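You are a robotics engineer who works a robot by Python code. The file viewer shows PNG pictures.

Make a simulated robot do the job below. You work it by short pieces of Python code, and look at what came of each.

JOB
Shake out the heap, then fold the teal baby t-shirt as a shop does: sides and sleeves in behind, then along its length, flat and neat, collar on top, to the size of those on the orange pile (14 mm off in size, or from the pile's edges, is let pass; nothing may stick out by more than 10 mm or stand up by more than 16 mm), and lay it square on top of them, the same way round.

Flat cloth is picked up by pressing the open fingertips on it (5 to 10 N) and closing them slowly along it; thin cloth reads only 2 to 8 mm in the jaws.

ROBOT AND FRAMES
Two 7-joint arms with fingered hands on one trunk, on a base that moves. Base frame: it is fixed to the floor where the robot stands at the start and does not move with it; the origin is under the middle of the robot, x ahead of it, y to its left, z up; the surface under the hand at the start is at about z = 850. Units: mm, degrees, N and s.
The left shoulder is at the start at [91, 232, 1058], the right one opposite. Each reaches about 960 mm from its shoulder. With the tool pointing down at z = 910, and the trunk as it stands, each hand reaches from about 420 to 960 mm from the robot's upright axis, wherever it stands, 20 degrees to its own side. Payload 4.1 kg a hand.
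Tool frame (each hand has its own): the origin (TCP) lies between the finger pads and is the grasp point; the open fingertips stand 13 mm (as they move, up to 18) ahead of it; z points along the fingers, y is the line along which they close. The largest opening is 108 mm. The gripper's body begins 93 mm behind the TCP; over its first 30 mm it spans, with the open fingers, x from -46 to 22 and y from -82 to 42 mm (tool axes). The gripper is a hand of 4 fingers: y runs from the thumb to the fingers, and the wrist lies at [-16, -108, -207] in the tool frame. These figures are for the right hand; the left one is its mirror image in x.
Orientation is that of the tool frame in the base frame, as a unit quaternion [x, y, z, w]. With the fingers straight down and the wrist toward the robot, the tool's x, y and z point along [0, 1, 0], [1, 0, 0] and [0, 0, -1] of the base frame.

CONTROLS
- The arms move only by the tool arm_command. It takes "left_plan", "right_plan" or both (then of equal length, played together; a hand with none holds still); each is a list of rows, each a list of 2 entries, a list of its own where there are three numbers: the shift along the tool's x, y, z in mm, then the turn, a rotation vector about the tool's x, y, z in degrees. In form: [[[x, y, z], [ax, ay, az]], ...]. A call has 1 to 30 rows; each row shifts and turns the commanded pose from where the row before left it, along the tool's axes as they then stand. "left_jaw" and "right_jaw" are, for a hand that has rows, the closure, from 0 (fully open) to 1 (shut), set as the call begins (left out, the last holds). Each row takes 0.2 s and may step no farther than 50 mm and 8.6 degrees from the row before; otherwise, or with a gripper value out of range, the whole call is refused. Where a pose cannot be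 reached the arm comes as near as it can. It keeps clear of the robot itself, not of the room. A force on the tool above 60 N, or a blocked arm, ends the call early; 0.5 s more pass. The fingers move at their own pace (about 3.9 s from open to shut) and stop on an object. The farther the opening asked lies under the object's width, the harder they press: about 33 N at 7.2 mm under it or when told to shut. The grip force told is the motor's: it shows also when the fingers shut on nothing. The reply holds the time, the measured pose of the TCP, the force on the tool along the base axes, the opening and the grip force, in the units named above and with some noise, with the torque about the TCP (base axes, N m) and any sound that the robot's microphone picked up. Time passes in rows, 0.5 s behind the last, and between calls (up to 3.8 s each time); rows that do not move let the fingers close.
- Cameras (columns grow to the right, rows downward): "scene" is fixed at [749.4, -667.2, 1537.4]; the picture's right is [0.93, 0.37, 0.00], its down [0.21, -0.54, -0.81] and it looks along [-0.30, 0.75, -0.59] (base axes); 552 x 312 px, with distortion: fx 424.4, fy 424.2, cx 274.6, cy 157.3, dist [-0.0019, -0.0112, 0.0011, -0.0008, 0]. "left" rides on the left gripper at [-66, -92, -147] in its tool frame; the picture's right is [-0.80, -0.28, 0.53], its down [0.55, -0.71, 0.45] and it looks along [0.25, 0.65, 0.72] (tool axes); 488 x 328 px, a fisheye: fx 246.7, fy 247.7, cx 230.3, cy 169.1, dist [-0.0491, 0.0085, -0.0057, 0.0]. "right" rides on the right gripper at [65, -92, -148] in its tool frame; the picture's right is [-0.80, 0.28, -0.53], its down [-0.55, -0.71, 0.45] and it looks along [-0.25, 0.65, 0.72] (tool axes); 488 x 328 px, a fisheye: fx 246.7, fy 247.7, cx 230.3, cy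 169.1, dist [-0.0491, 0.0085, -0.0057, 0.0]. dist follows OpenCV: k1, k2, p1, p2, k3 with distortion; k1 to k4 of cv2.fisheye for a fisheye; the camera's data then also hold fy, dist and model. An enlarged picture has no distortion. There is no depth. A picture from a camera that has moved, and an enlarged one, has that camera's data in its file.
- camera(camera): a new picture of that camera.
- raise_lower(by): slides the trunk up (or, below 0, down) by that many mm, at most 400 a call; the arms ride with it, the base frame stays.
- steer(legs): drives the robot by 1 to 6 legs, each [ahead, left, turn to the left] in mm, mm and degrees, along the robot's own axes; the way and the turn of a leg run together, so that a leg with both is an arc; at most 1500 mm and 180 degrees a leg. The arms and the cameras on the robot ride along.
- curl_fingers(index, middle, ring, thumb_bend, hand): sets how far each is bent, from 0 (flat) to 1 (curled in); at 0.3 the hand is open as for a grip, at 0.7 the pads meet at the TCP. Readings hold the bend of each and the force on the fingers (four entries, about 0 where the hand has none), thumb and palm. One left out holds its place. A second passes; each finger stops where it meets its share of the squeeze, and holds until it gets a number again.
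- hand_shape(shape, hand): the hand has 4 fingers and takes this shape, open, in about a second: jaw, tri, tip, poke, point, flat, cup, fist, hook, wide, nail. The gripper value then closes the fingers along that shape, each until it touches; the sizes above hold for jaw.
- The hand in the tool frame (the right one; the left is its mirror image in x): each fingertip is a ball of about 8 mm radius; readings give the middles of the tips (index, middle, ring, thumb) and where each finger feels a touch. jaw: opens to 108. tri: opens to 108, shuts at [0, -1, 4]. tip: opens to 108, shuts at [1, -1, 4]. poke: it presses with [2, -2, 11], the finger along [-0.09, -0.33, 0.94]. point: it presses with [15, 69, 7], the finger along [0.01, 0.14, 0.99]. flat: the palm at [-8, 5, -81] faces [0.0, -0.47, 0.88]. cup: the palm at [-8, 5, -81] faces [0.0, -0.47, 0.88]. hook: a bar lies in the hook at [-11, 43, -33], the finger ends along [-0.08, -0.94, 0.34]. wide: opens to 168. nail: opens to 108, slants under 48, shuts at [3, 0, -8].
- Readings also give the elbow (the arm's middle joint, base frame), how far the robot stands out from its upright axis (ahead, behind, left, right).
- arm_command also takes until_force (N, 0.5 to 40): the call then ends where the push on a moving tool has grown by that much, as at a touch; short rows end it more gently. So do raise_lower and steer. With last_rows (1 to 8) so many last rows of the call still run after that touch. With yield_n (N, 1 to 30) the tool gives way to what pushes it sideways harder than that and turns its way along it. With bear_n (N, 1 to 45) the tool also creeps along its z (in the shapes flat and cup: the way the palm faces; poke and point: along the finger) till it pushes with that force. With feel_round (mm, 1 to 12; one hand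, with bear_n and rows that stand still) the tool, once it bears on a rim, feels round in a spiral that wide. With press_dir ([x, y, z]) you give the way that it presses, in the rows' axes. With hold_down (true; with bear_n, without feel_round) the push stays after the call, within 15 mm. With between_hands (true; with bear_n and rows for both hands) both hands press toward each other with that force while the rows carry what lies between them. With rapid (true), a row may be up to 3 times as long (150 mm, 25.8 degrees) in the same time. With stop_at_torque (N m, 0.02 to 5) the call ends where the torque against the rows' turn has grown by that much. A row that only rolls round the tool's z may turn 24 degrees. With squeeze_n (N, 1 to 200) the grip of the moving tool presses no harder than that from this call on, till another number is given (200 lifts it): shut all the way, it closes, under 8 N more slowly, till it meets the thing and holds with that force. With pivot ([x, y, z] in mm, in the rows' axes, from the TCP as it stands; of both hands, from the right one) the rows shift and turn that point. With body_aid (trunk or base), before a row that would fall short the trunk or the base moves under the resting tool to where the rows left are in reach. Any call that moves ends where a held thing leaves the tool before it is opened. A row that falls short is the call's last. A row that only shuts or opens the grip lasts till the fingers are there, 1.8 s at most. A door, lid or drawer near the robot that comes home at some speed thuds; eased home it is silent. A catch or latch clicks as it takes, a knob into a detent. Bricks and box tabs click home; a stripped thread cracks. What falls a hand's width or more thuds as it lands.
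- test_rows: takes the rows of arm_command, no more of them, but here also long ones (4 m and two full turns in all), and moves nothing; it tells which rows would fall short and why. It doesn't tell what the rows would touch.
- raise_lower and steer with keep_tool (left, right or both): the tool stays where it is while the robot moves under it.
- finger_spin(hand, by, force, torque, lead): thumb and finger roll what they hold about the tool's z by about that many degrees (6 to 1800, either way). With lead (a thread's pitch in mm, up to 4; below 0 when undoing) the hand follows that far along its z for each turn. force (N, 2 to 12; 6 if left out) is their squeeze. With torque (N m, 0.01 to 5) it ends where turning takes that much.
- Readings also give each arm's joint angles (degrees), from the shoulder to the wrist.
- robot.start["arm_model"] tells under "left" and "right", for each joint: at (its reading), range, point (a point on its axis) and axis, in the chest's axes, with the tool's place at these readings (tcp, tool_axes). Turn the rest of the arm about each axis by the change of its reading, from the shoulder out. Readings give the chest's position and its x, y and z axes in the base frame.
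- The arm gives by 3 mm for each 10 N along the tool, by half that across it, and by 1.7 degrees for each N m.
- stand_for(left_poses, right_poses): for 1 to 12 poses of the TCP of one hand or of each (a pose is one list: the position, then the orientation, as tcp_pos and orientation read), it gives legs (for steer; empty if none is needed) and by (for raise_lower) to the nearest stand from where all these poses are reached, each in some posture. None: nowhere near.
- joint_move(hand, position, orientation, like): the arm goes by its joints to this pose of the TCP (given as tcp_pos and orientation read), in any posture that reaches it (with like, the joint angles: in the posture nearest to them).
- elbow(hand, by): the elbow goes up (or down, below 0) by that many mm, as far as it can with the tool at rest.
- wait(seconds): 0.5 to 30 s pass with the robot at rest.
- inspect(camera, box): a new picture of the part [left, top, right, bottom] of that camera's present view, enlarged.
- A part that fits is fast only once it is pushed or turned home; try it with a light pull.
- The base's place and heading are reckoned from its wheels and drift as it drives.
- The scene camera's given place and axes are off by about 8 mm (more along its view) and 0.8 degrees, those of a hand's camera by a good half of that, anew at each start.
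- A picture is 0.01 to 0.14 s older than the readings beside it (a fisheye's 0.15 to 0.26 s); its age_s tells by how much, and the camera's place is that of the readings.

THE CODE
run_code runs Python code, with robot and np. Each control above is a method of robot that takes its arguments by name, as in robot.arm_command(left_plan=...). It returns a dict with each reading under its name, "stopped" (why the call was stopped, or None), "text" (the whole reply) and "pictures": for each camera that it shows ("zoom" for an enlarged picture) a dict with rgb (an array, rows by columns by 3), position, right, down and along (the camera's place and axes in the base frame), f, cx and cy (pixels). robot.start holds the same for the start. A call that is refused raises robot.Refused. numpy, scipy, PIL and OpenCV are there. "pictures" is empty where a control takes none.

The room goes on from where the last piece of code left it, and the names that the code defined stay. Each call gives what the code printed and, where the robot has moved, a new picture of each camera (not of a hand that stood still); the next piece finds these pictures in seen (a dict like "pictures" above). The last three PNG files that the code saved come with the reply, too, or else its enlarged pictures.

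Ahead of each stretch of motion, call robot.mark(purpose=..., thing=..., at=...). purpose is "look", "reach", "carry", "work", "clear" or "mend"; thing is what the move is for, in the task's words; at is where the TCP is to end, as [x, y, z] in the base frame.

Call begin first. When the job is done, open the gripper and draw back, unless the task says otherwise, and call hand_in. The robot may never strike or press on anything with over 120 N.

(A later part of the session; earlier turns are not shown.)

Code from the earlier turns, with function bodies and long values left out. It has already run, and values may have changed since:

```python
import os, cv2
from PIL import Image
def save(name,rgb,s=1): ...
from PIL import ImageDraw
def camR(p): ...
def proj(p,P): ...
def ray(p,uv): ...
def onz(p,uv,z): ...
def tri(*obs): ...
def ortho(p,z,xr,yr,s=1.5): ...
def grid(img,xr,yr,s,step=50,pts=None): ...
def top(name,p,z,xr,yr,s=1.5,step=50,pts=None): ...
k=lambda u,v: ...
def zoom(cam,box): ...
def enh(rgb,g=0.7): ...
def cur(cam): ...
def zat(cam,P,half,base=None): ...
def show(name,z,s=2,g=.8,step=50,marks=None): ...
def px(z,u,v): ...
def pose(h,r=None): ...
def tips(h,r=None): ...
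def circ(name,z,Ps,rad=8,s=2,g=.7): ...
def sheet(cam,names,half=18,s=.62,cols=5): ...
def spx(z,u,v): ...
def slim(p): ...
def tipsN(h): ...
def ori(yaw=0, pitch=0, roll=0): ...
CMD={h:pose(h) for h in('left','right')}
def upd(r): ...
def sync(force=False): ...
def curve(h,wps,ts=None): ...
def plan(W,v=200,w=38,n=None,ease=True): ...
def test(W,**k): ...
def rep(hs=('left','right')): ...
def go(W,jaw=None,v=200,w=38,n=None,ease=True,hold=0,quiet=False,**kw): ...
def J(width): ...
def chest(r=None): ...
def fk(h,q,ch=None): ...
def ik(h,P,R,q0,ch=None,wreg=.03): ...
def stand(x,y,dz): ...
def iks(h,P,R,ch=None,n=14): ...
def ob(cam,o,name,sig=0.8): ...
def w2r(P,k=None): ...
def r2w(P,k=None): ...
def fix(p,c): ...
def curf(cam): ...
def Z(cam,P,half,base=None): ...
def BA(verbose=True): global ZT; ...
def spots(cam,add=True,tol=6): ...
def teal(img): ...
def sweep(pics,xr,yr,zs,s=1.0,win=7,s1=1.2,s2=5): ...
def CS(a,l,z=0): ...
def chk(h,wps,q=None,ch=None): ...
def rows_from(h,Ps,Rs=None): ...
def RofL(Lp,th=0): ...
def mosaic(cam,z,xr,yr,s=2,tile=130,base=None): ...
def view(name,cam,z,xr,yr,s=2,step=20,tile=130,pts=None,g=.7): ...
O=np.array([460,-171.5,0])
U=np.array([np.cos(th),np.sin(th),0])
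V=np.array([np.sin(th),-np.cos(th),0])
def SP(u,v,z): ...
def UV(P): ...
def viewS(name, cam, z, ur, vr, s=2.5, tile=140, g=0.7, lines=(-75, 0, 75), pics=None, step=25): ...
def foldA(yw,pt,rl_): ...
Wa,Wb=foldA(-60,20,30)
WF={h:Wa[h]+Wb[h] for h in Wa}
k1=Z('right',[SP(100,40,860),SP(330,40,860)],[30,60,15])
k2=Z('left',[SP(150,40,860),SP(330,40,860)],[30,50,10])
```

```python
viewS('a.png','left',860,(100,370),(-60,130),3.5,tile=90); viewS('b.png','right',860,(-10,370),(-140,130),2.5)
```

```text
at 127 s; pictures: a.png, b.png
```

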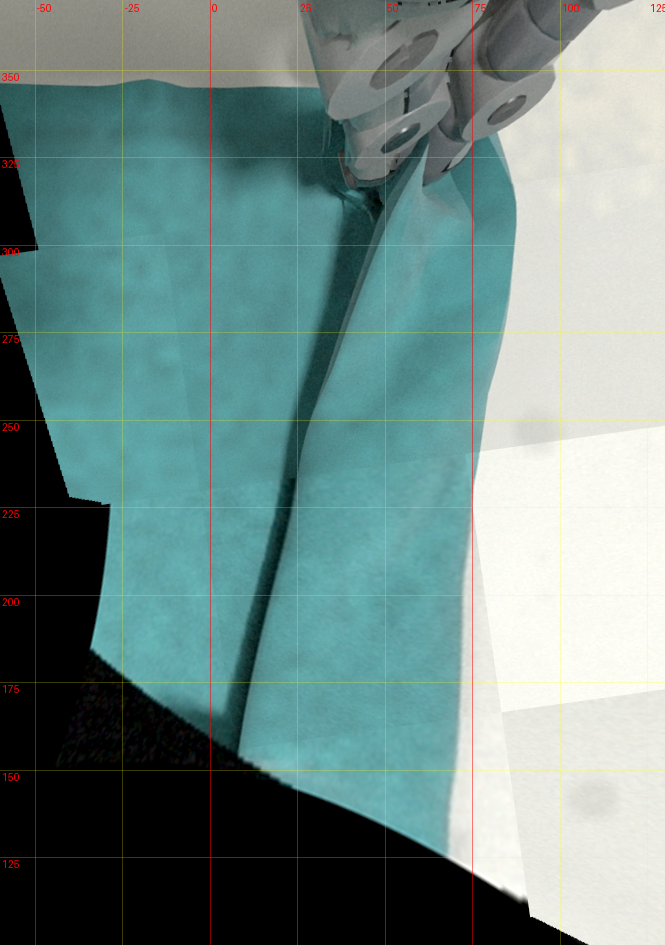

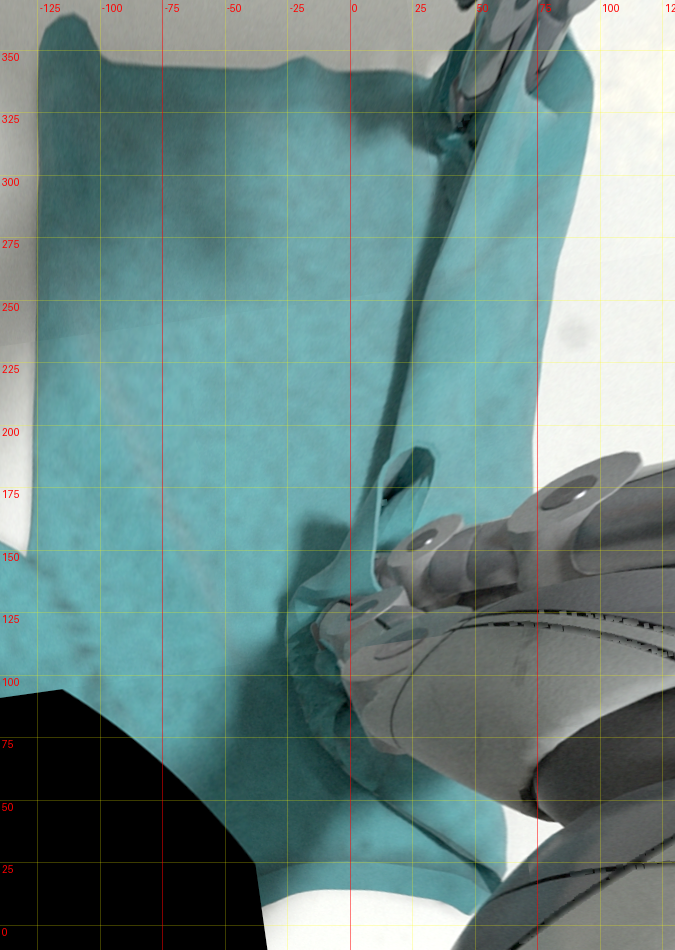

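```python
Rr0=CMD['right'][1]; Rl0=CMD['left'][1]
WF={'right':[(SP(104,30,912),ori(-55,15,34)),(SP(102,68,932),ori(-50,10,38)),(SP(100,34,912),ori(-55,17,34)),(SP(98,8,882),ori(-59,21,31))],
    'left':[(SP(323,47,876),Rl0),(SP(324,47,877),Rl0),(SP(324,45,876),Rl0),(SP(324,43,874),Rl0)]}
test(WF,v=70,w=18)
r=go(WF,v=70,w=18,hold=1)
viewS('a.png','scene',858,(-25,200),(-135,150),3); viewS('b.png','left',860,(100,370),(-60,130),3,tile=90); viewS('c.png','right',860,(-10,370),(-140,130),2.2)
```

```text
14 rows: every row is in reach
left fingertips at the last pose, as now bent (base frame): [[768.0, -266.0, 870.0], [785.0, -257.0, 871.0], [800.0, -249.0, 874.0], [772.0, -253.0, 870.0]]
right fingertips at the last pose, as now bent (base frame): [[567.0, -193.0, 883.0], [554.0, -201.0, 873.0], [536.0, -205.0, 867.0], [558.0, -189.0, 878.0]]
t 130.2 err {'right': 1.6, 'left': 0.6}
right [ 555.4 -193.8  880.7] F [-0.8, 0.0, -1.0] w 0.0 g 33.0 ff [0.0, 0.0, 0.0, 0.0, 0.0, 0.0] elb [228.0, -343.0, 847.0] q [27, -1, -51, 99, -48, -114, 110]
left [ 774.3 -259.2  874.2] F [1.5, 1.0, 0.2] w 0.0 g 32.5 ff [0.0, 0.0, 0.0, 0.0, 0.1, 0.0] elb [433.0, 59.0, 1113.0] q [77, 14, -65, 45, 108, -41, -43]
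["left joints allow a turn about the tool's z of: [0.0, 0.0]", "right joints allow a turn about the tool's z of: [10.0, -210.0]"]
at 130 s; pictures: scene, right, left, a.png, b.png, c.png
```

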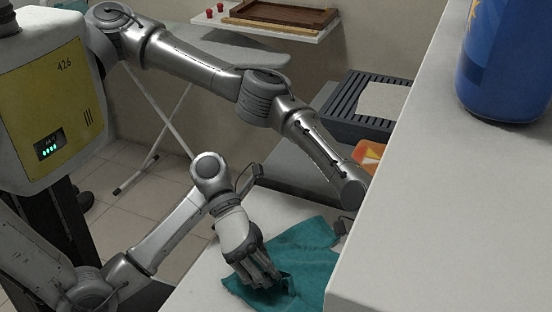

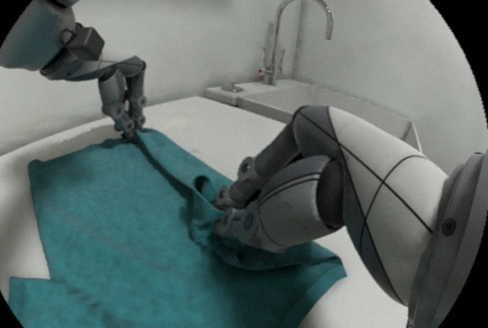

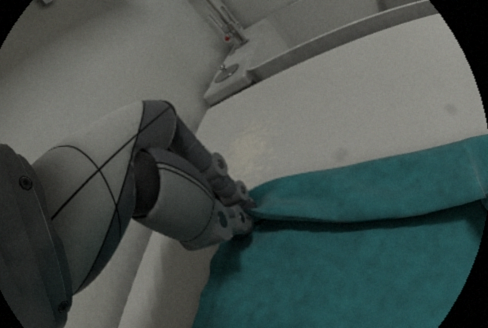

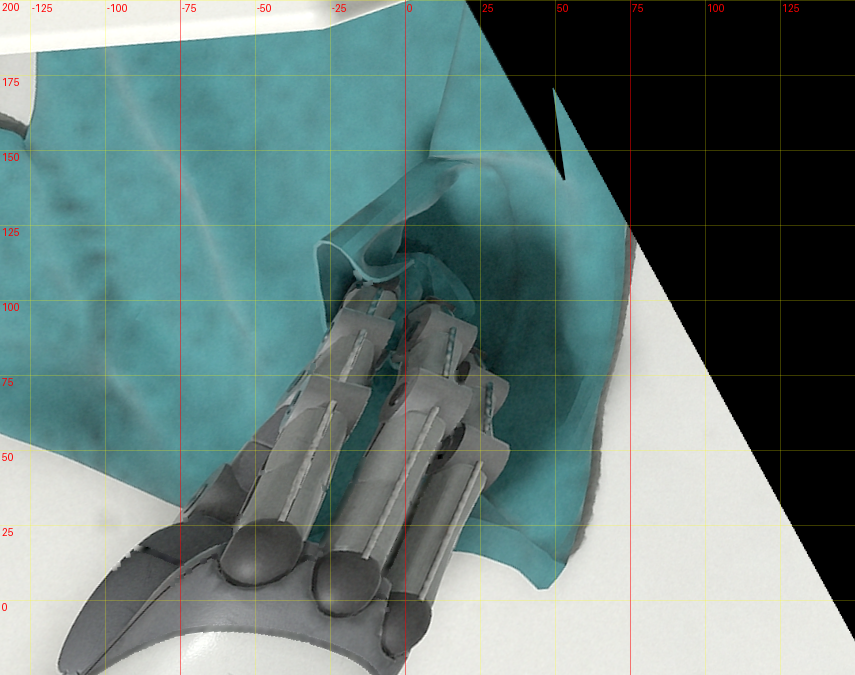

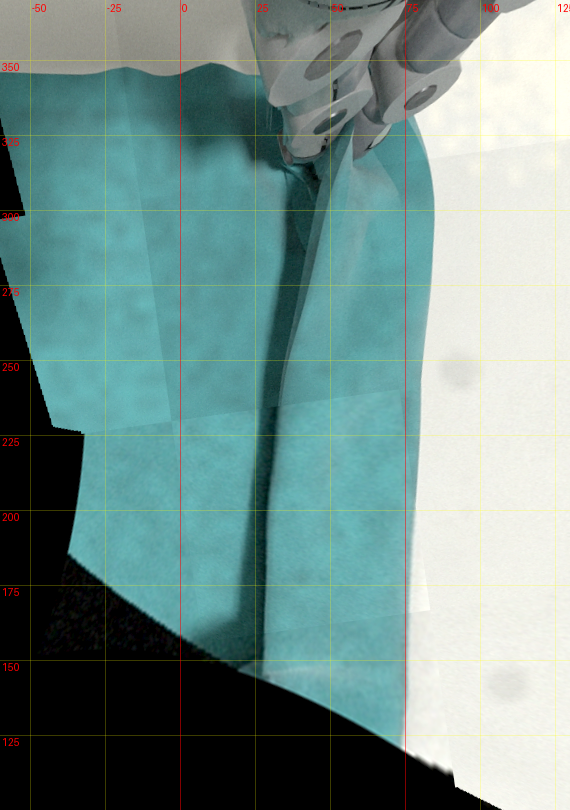

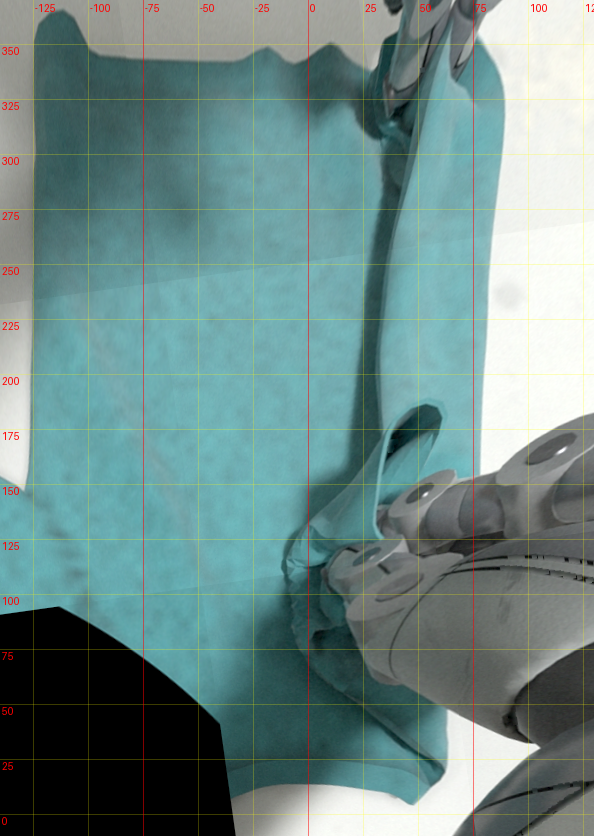

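```python
print(ori(82,0,20).apply([0,0,1]).round(2),ori(-98,0,20).apply([0,0,1]).round(2))
robot.mark(purpose='clear',thing='teal t-shirt, right side',at=SP(100,-25,925).tolist())
Rr0=CMD['right'][1]; Rl0=CMD['left'][1]
r=go({'right':[(SP(100,2,884),Rr0)],'left':[(SP(324,39,877),Rl0)]},n=3,hold=2,jaw={'left':J(32),'right':J(32)},quiet=True)
r=go({'right':[(SP(104,-16,892),Rr0),(SP(108,-30,935),ori(-45,15,28))],'left':[(SP(324,24,886),Rl0),(SP(320,0,935),ori(-72,14))]},v=80)
viewS('a.png','scene',858,(-25,200),(-135,150),3); viewS('b.png','left',860,(100,370),(-60,130),3,tile=90); viewS('c.png','right',860,(-10,370),(-220,130),2.4)
```

```text
[-0.34  0.05 -0.94] [ 0.34 -0.05 -0.94]
["left joints allow a turn about the tool's z of: [0.0, 0.0]", "right joints allow a turn about the tool's z of: [10.0, -210.0]"]
t 133.1 err {'right': 1.3, 'left': 1.4}
right [ 570.3 -157.2  934. ] F [-1.7, -1.4, -1.4] w 33.0 g 0.0 ff [0.1, 0.0, 0.0, 0.0, 0.0, 0.0] elb [268.0, -347.0, 871.0] q [33, 0, -49, 108, -34, -113, 98]
left [ 776.2 -215.5  936.1] F [-0.1, 1.0, -1.7] w 33.6 g 0.0 ff [0.0, 0.0, 0.1, 0.0, 0.1, 0.1] elb [440.0, 104.0, 1150.0] q [80, 22, -65, 52, 110, -47, -40]
["left joints allow a turn about the tool's z of: [10.0, -10.0]", "right joints allow a turn about the tool's z of: [10.0, -180.0]"]
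at 133 s; pictures: scene, right, left, a.png, b.png, c.png
```

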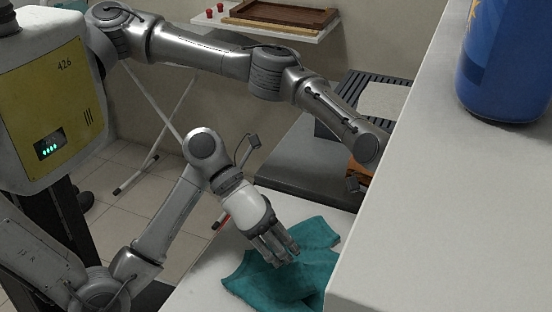

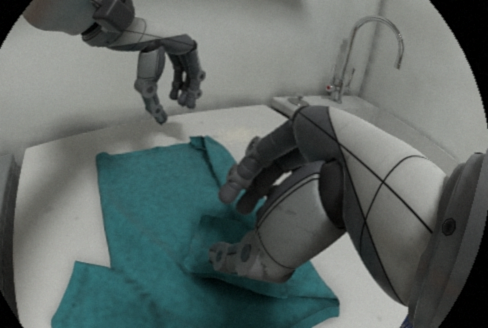

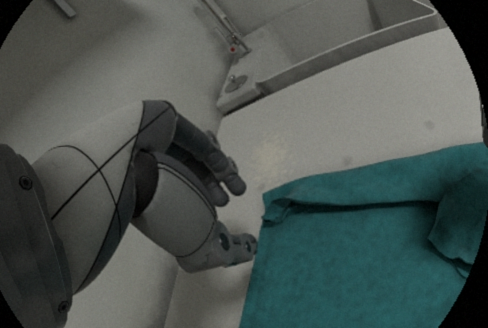

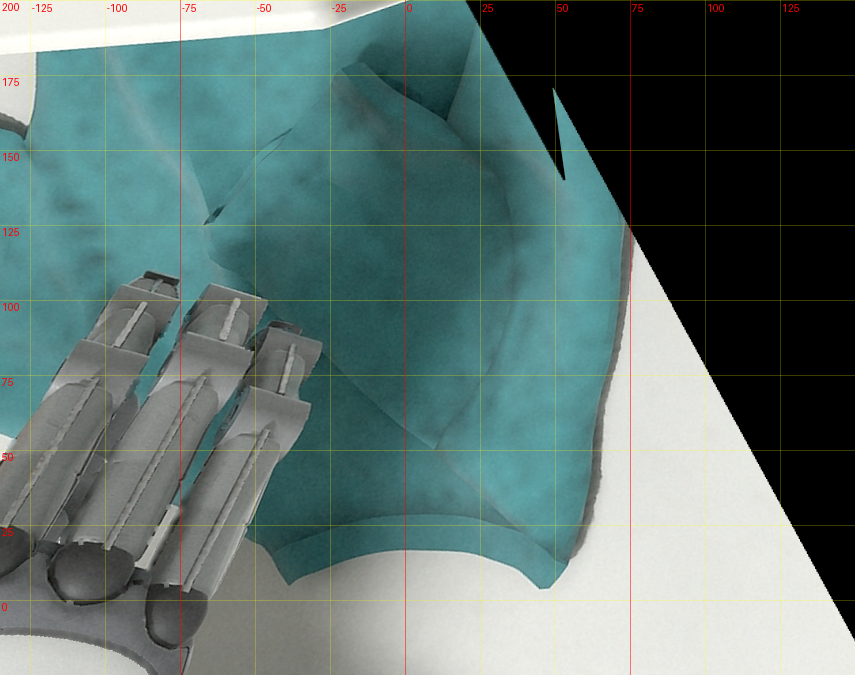

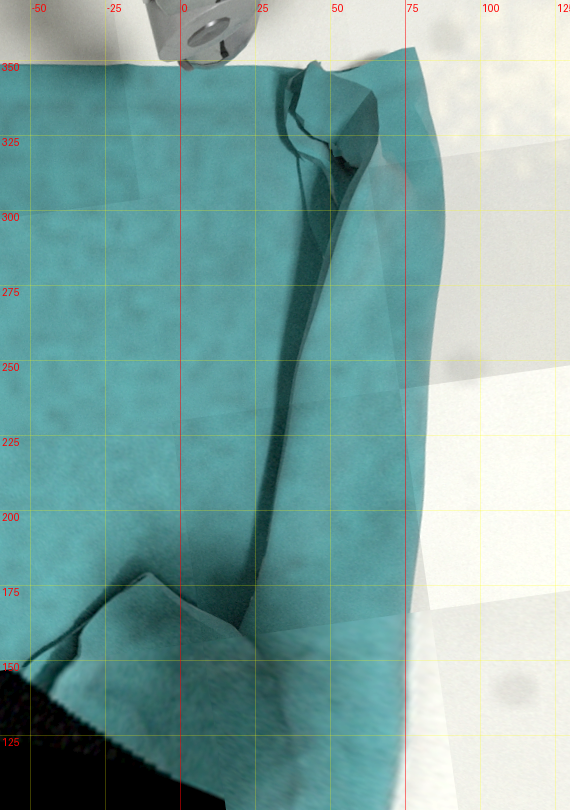

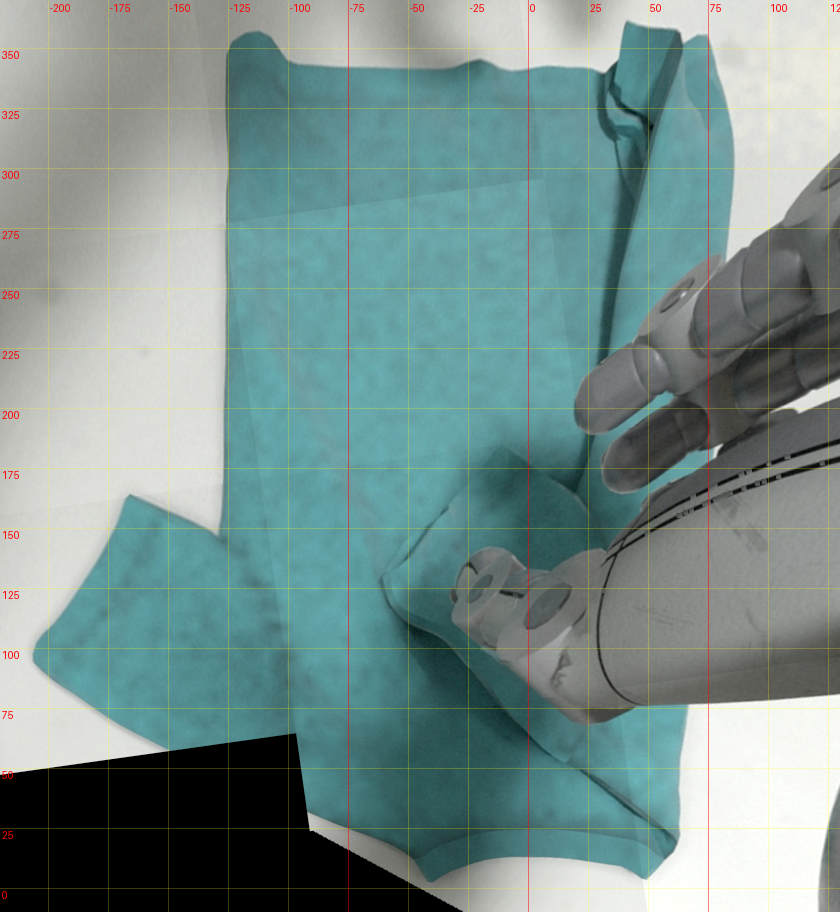

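```python
k1=Z('right',SP(325,55,865),[35,35,15]); show('a.png',k1,2,.55)
k2=Z('left',SP(325,55,862),[32,32,10]); show('b.png',k2,2,.55)
k3=Z('right',SP(325,-110,862),[35,35,12]); show('c.png',k3,1.6,.55)
```

```text
at 133 s; pictures: a.png, b.png, c.png
```

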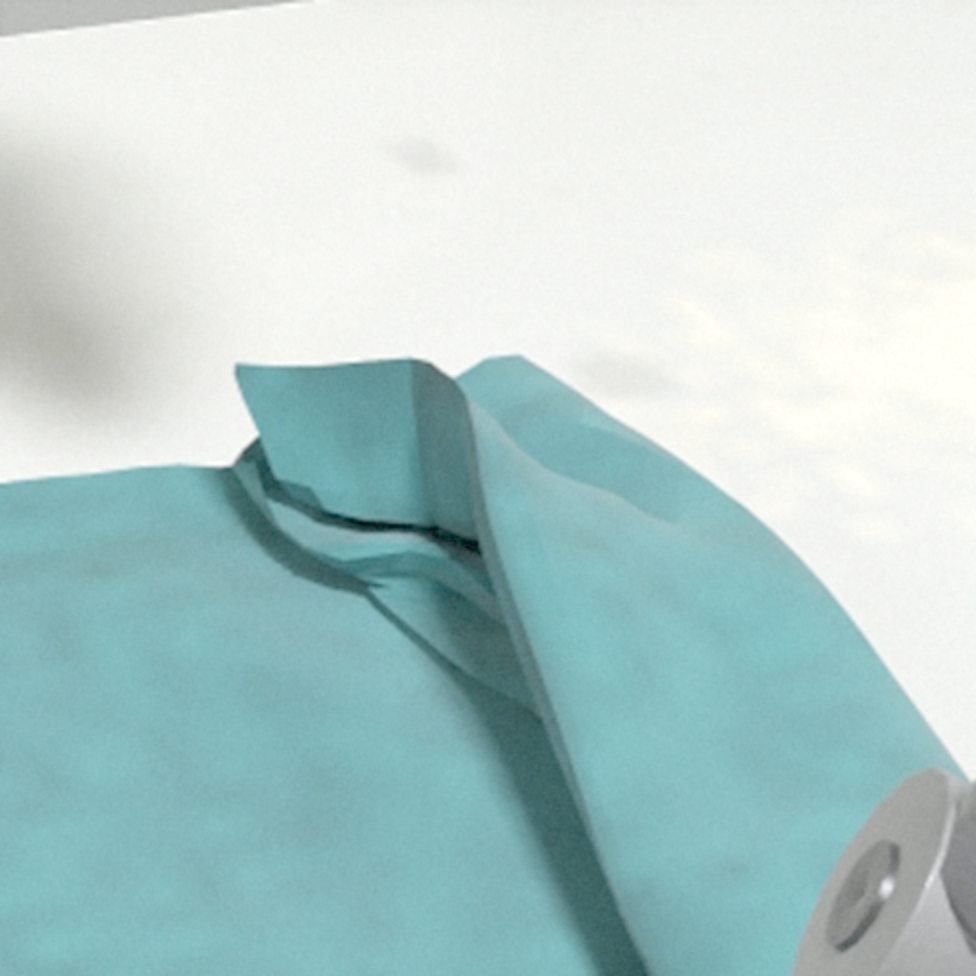

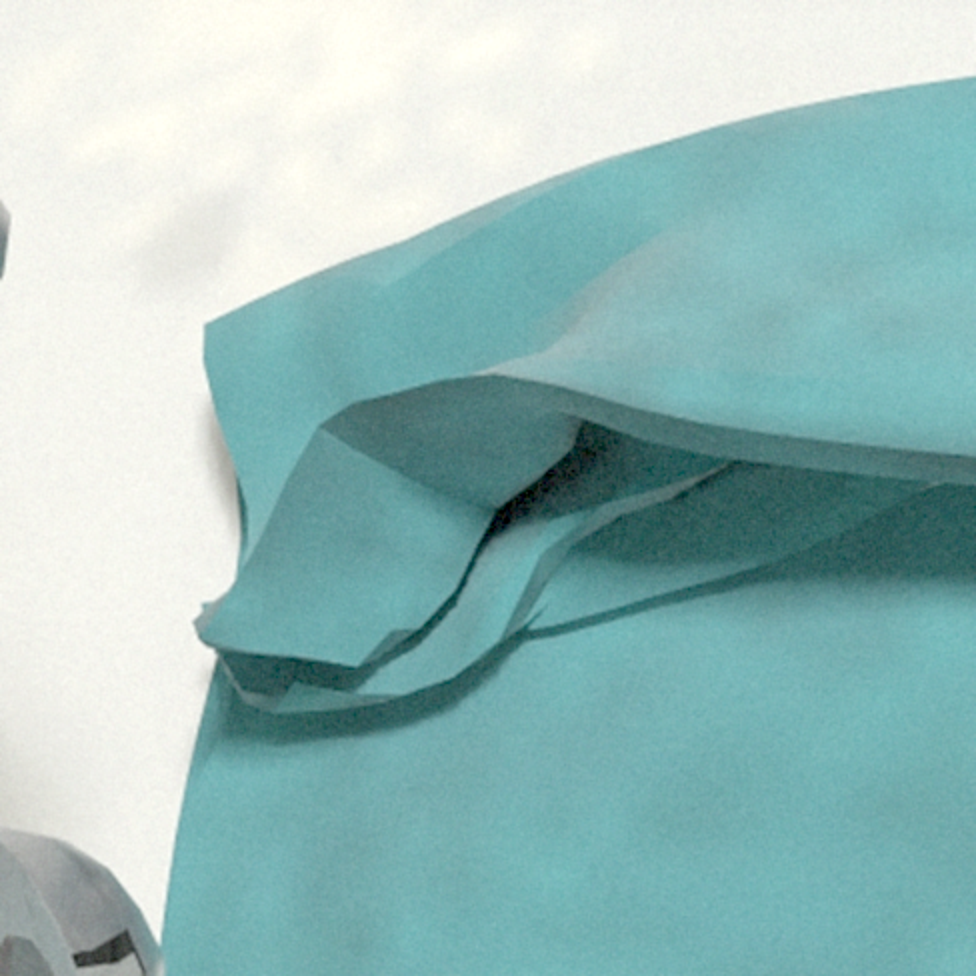

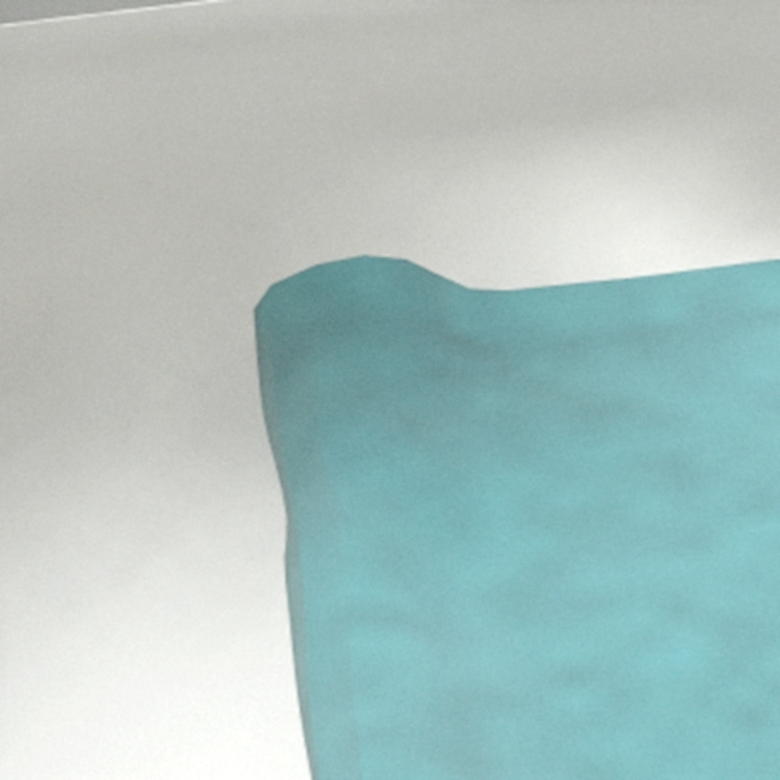

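```python
WT={'left':[([745,-130,965],ori(-72,12)),([660,-80,975],ori(-64,10)),([570,-120,960],ori(-55,8)),(SP(52,14,915),ori(-48,6))],
    'right':[([560,-235,965],ori(-20,10,18)),([600,-320,985],ori(12,5,6)),([700,-340,965],ori(42,0,-2)),(SP(328,72,912),ori(64,-6,-4))]}
test(WT,v=170,w=35); chk('left',WT['left']); chk('right',WT['right'])
for n,o in dict(top=(px(k1,412,360),px(k2,322,428)),tip=(px(k1,236,365),px(k2,198,625)),fold=(px(k1,515,357),px(k2,206,325)),low=(px(k1,370,592),px(k2,525,635)),top2=(px(k1,470,400),px(k2,490,373))).items():
    P,e=tri(*o); print(n,e,UV(P))
```

```text
18 rows: every row is in reach
left fingertips at the last pose, as now bent (base frame): [[520.0, -215.0, 914.0], [532.0, -204.0, 914.0], [546.0, -191.0, 918.0], [495.0, -173.0, 910.0]]
right fingertips at the last pose, as now bent (base frame): [[778.0, -265.0, 904.0], [794.0, -271.0, 906.0], [810.0, -278.0, 911.0], [766.0, -311.0, 911.0]]
   left [ 745 -130  965] [ 77  37 -65  71 107 -49 -33] e 0.0 mg 57 elb [ 425.  202. 1161.]
   left [660 -80 975] [ 71  53 -65 102  86 -43  -2] e 0.0 mg 42 elb [ 374.  304. 1162.]
   left [ 570 -120  960] [ 61  50 -62 122  56 -54  32] e 0.0 mg 22 elb [ 360.  308. 1106.]
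   left [ 510 -193  915] [ 57  37 -67 126  36 -68  50] e 0.0 mg 18 elb [ 375.  244. 1042.]
   right [ 560 -235  965] [  28    2  -28  125  -17 -108   56] e 0.1 mg 7 elb [ 251. -367.  857.]
   right [ 600 -320  985] [ 38  35 -24 125  35 -96  44] e 0.0 mg 19 elb [ 305. -570.  957.]
   right [ 700 -340  965] [ 50  39 -28  97  58 -81   3] e 0.0 mg 34 elb [ 355. -572. 1027.]
   right [ 775 -288  912] [ 64  27 -36  62  69 -76 -31] e 0.0 mg 39 elb [ 416. -474. 1074.]
top [1.0, 1.0] (326.6, 47.4, 879.2)
tip [1.7, 1.7] (338.7, 32.9, 874.4)
fold [1.5, 1.5] (351.0, 72.9, 863.5)
low [0.9, 0.9] (320.7, 41.9, 853.9)
top2 [0.9, 0.9] (309.0, 45.8, 884.2)
at 133 s; pictures: scene
```

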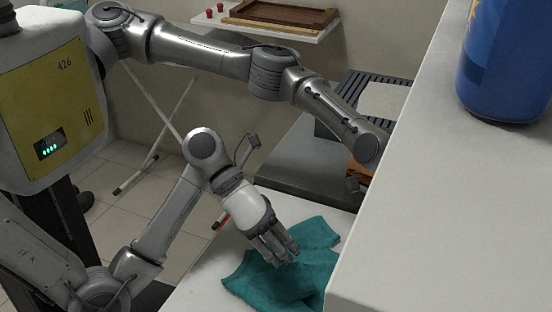

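```python
robot.mark(purpose='mend',thing='teal t-shirt: ridge at the hem corner, fold at the shoulder',at=SP(322,66,905).tolist())
WT['right'][-1]=(SP(324,68,908),ori(66,-6,-4)); WT['left'][-1]=(SP(52,14,925),ori(-48,6))
r=go(WT,v=170,w=35,jaw={'left':J(26),'right':J(14)})
viewS('a.png','scene',860,(-25,200),(-220,100),3); viewS('b.png','left',862,(-10,160),(-70,100),4,tile=80,step=10)
k1=Z('right',SP(320,50,870),[35,35,15]); show('c.png',k1,1.6,.55)
```

```text
t 138.0 err {'left': 1.4, 'right': 1.4}
left [ 509.6 -191.2  925.3] F [0.1, 0.2, -1.6] w 24.9 g 0.1 ff [0.0, 0.0, 0.1, 0.0, 0.1, 0.1] elb [394.0, 256.0, 1120.0] q [69, 43, -79, 128, 36, -60, 62]
right [ 771.7 -282.9  907.1] F [0.1, 1.6, -0.4] w 12.6 g 0.0 ff [0.0, 0.1, 0.0, 0.0, 0.1, 0.0] elb [412.0, -466.0, 1060.0] q [63, 25, -32, 64, 65, -79, -33]
["left joints allow a turn about the tool's z of: [40.0, -110.0]", "right joints allow a turn about the tool's z of: [100.0, -20.0]"]
at 138 s; pictures: scene, right, left, a.png, b.png, c.png
```

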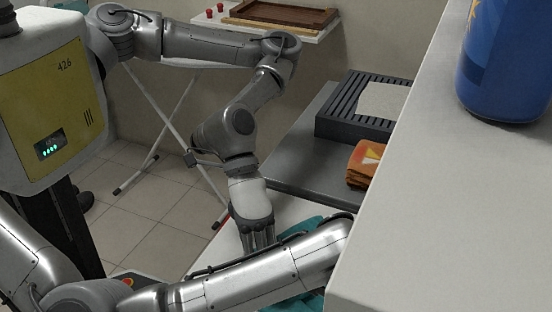

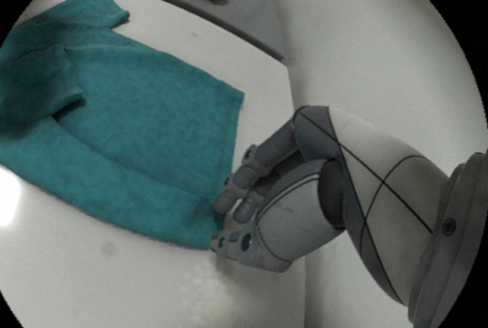

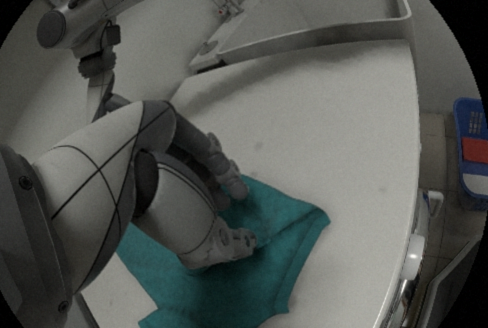

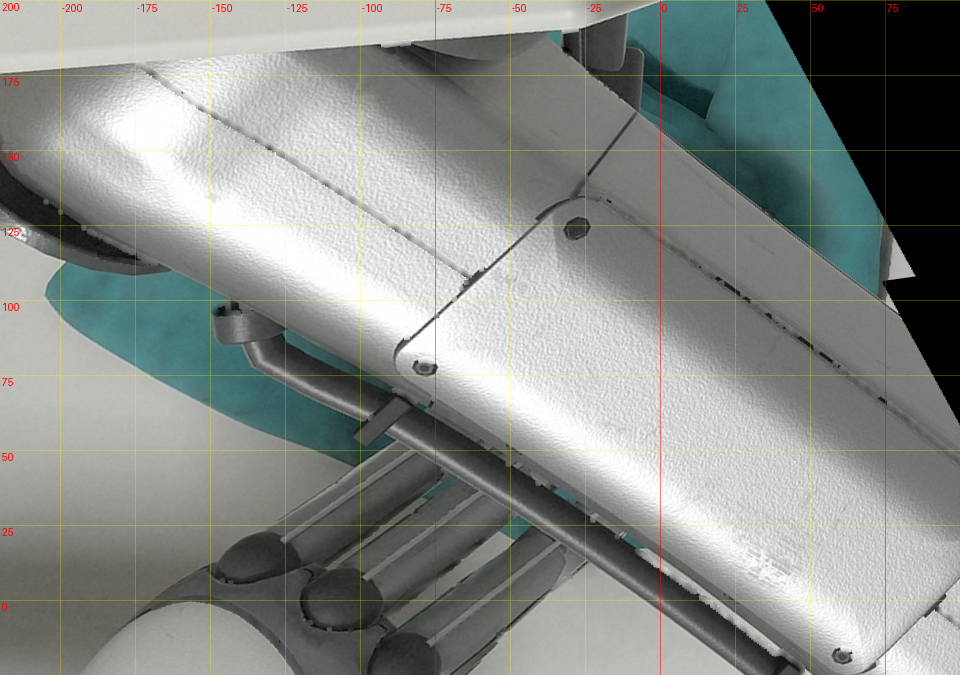

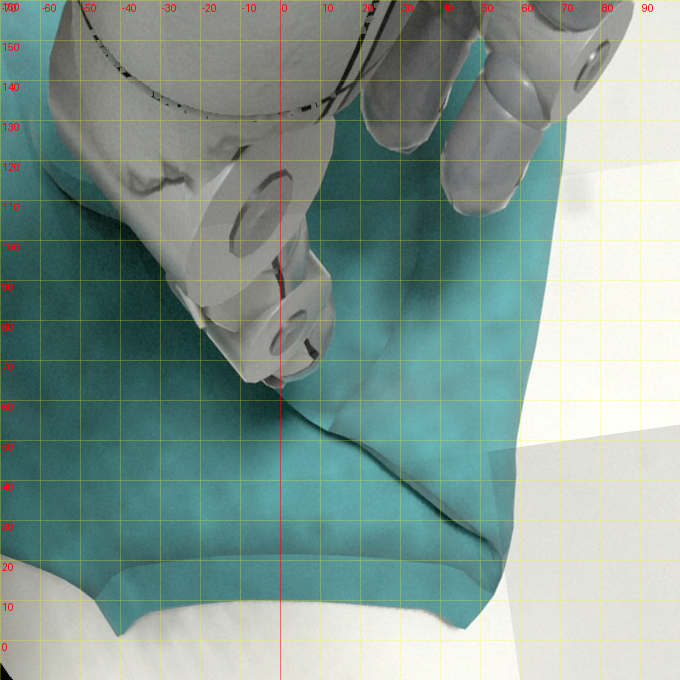

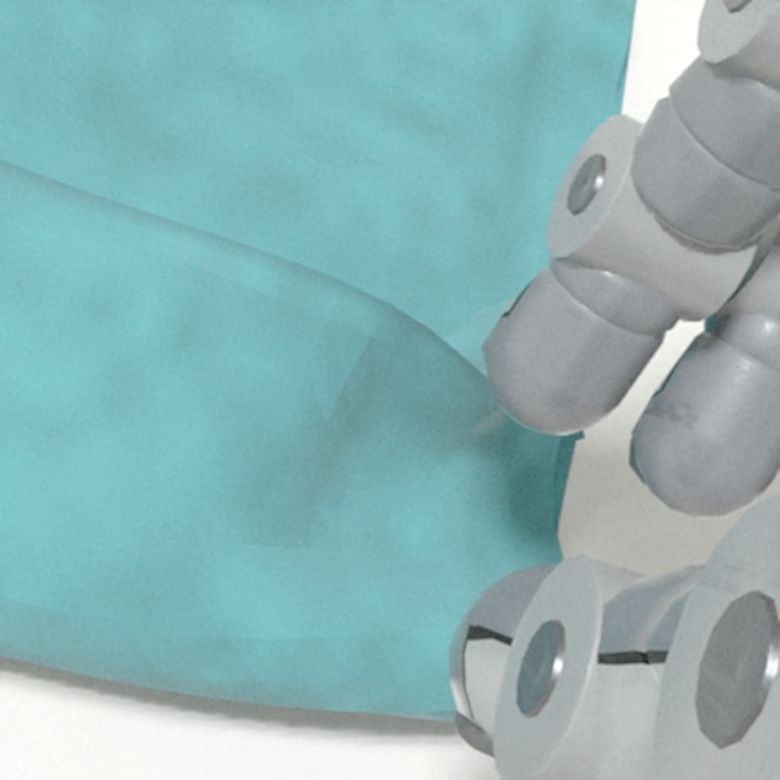

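```python
print([UV(t) for t in tips('right')])
Rr0=CMD['right'][1]; RC=ori(-47,5); Pc=SP(54,25,869)
W={'right':[(SP(313,77,891),Rr0),(SP(315,63,880),Rr0),(SP(317,49,875),Rr0),(SP(318,42,875),Rr0),(SP(318,30,895),Rr0)],
   'left':[(SP(53,20,908),RC),(SP(53,23,893),RC),(SP(54,25,880),RC),(SP(54,25,874),RC),(Pc,RC)]}
r=go(W,v=45,hold=1)
print([UV(t) for t in tips('left')])
k1=Z('right',SP(320,50,865),[40,40,15]); show('a.png',k1,1.6,.55)
k2=Z('left',SP(50,25,860),[40,40,10]); show('b.png',k2,1.6,.55)
```

```text
[(320.8, 51.9, 900.1), (338.5, 55.1, 902.5), (354.3, 60.2, 906.3), (319.8, 81.8, 905.2)]
t 140.9 err {'right': 1.7, 'left': 0.6}
right [ 770.9 -243.9  894.3] F [-0.3, -0.3, 0.0] w 12.6 g 0.0 ff [0.0, 0.0, 0.0, 0.0, 0.0, 0.1] elb [414.0, -441.0, 1055.0] q [63, 22, -33, 62, 63, -77, -31]
left [ 509.7 -203.2  869. ] F [0.7, 0.5, -0.6] w 24.9 g 0.1 ff [0.0, 0.0, 0.1, 0.1, 0.0, 0.0] elb [390.0, 239.0, 1080.0] q [64, 39, -83, 123, 29, -59, 62]
["left joints allow a turn about the tool's z of: [40.0, -110.0]", "right joints allow a turn about the tool's z of: [140.0, -20.0]"]
[(63.2, 45.0, 867.2), (76.7, 30.4, 866.8), (87.8, 16.1, 870.8), (38.5, 11.3, 863.8)]
at 141 s; pictures: scene, right, left, a.png, b.png
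```

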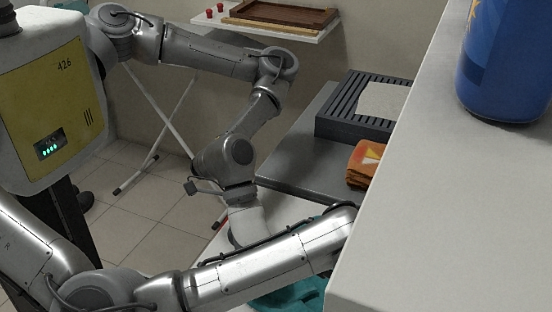

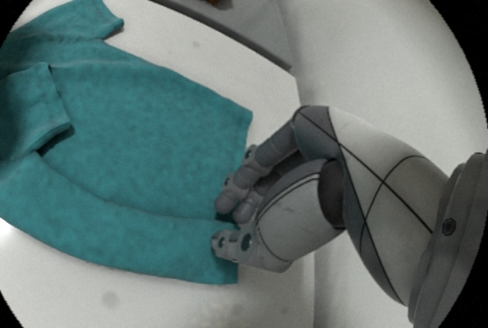

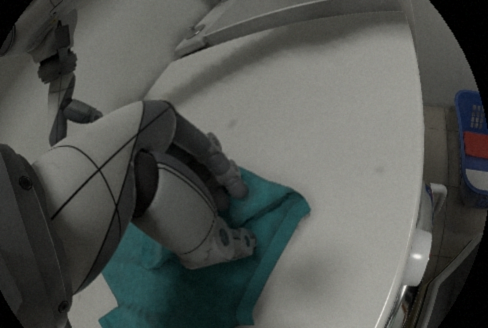

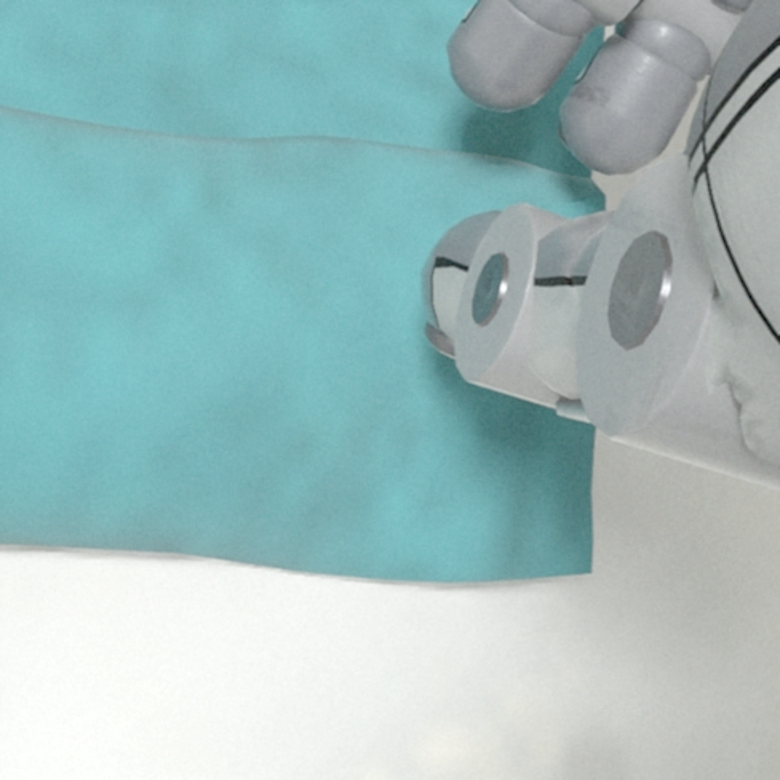

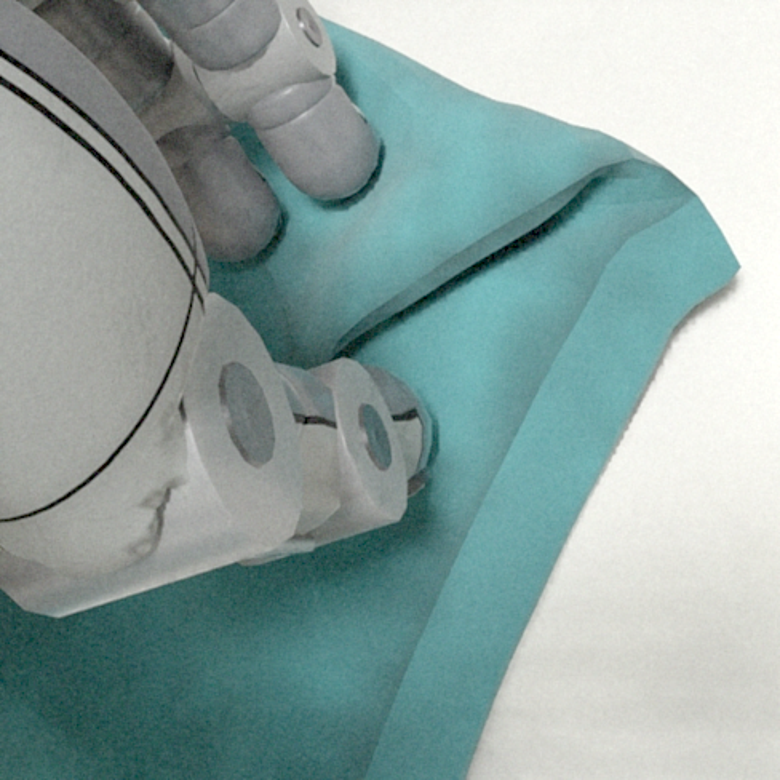

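```python
viewS('c.png','right',860,(130,370),(-140,110),3,tile=100)
yh=np.array([np.cos(np.radians(-47)),np.sin(np.radians(-47)),0])
rl,el_=rows_from('left',[Pc+[0,0,1.0]+yh*a for a in(1,3,5,7,8,8,8,8)])
RB=ori(80,-4,-16)
rr,ends=plan({'right':[(SP(320,-40,922),ori(74,-5,-10)),(SP(322,-100,920),RB)]},n=8)
r=upd(robot.arm_command(left_plan=rl,left_jaw=1.0,right_plan=rr['right'],right_jaw=J(30))); CMD['left']=el_; CMD['right']=ends['right'][-1]; print(r['stopped']); rep()
k1=Z('right',SP(320,-110,860),[40,40,15]); show('a.png',k1,1.6,.55)
k2=Z('left',SP(50,25,860),[40,40,10]); show('b.png',k2,1.6,.55)
```

```text
None
left [ 515.3 -208.6  870.3] F [1.1, 0.8, -1.2] w 0.0 g 33.1 ff [0.0, 0.0, 0.1, 0.0, 0.0, 0.1] elb [393.0, 234.0, 1082.0] q [65, 38, -82, 121, 30, -58, 62]
right [ 791.8 -117.   918.7] F [-0.3, -0.7, -1.0] w 27.3 g 0.3 ff [0.0, 0.0, 0.0, 0.0, 0.0, 0.0] elb [427.0, -359.0, 1081.0] q [70, 11, -38, 54, 60, -69, -43]
at 144 s; pictures: scene, right, left, c.png, a.png, b.png
```

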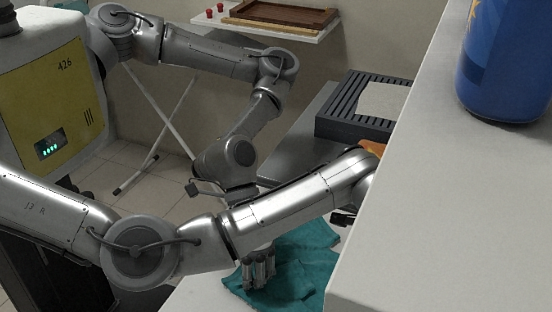

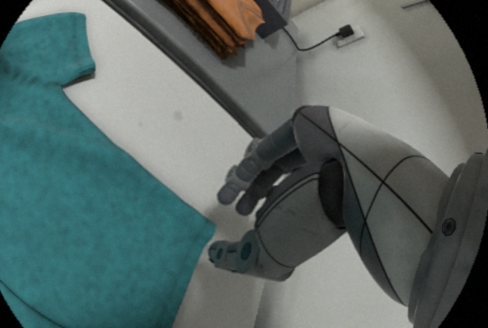

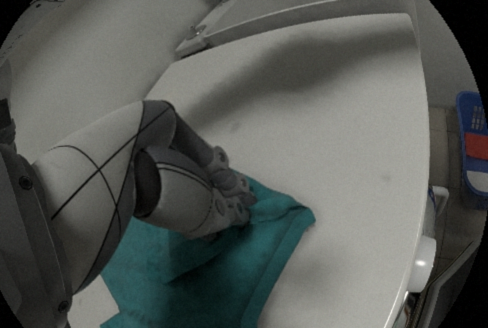

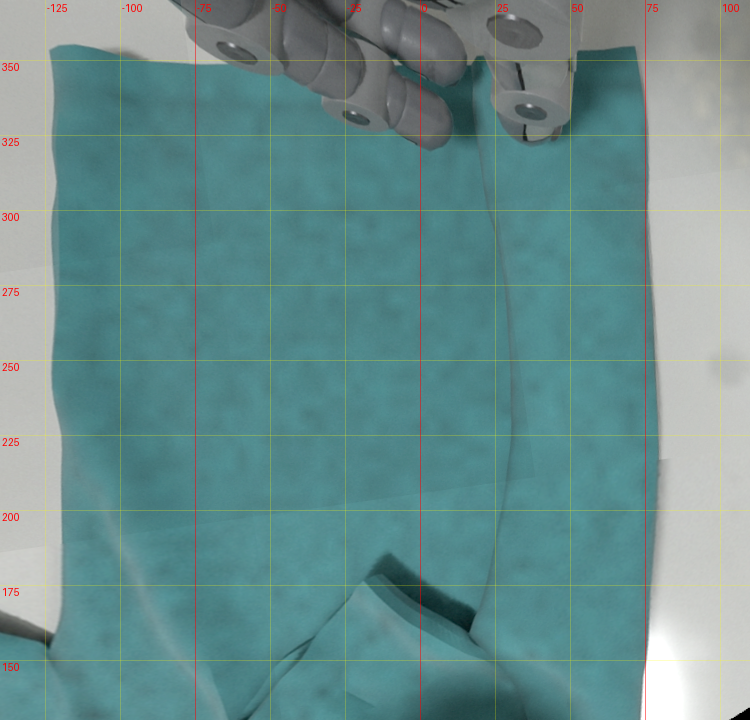

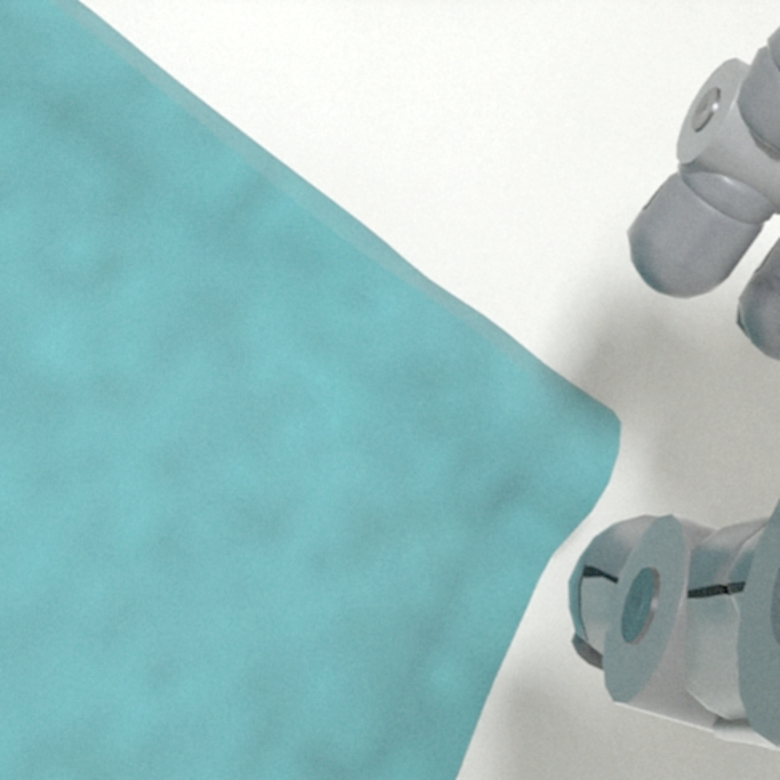

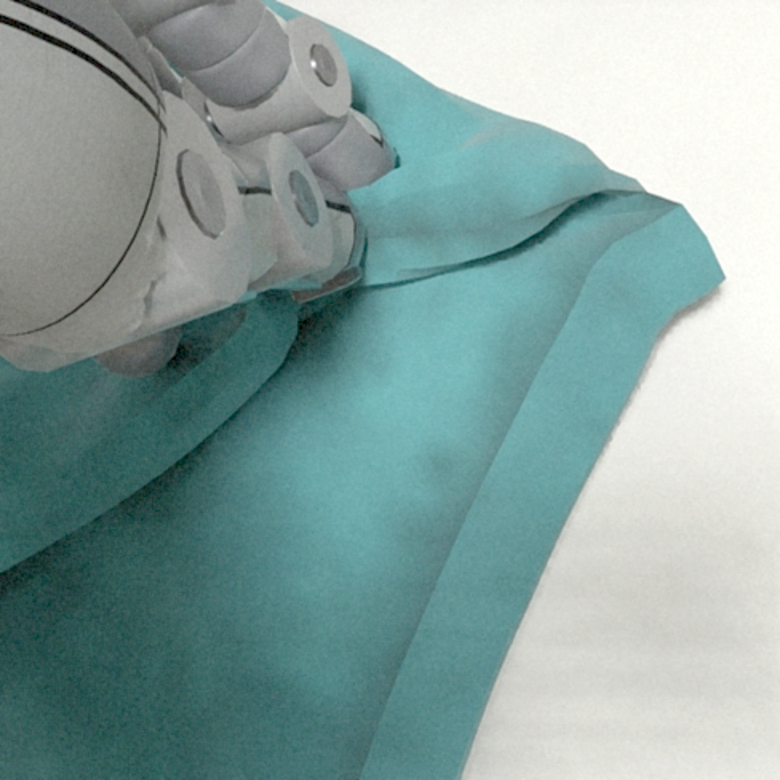

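```python
print(UV(pose('left')[0]))
r=go({'left':[(SP(57,42,886),RC),(SP(53,64,891),ori(-51,5)),(SP(52,58,882),ori(-54,7)),(SP(53,51,874),ori(-55,8))]},v=50,hold=1)
viewS('a.png','left',860,(-10,160),(-70,110),4,tile=80,step=10); viewS('b.png','scene',858,(-10,160),(-100,110),4,tile=100,step=10)
```

```text
(59.9, 29.0, 870.3)
t 147.1 err {'left': 0.5}
left [ 505.  -229.5  874.3] F [1.1, 1.0, -0.3] w 0.0 g 33.4 ff [0.1, 0.0, 0.0, 0.0, 0.0, 0.1] elb [395.0, 229.0, 1081.0] q [65, 38, -83, 121, 30, -53, 57]
["left joints allow a turn about the tool's z of: [40.0, -70.0]"]
at 147 s; pictures: scene, left, a.png, b.png
```

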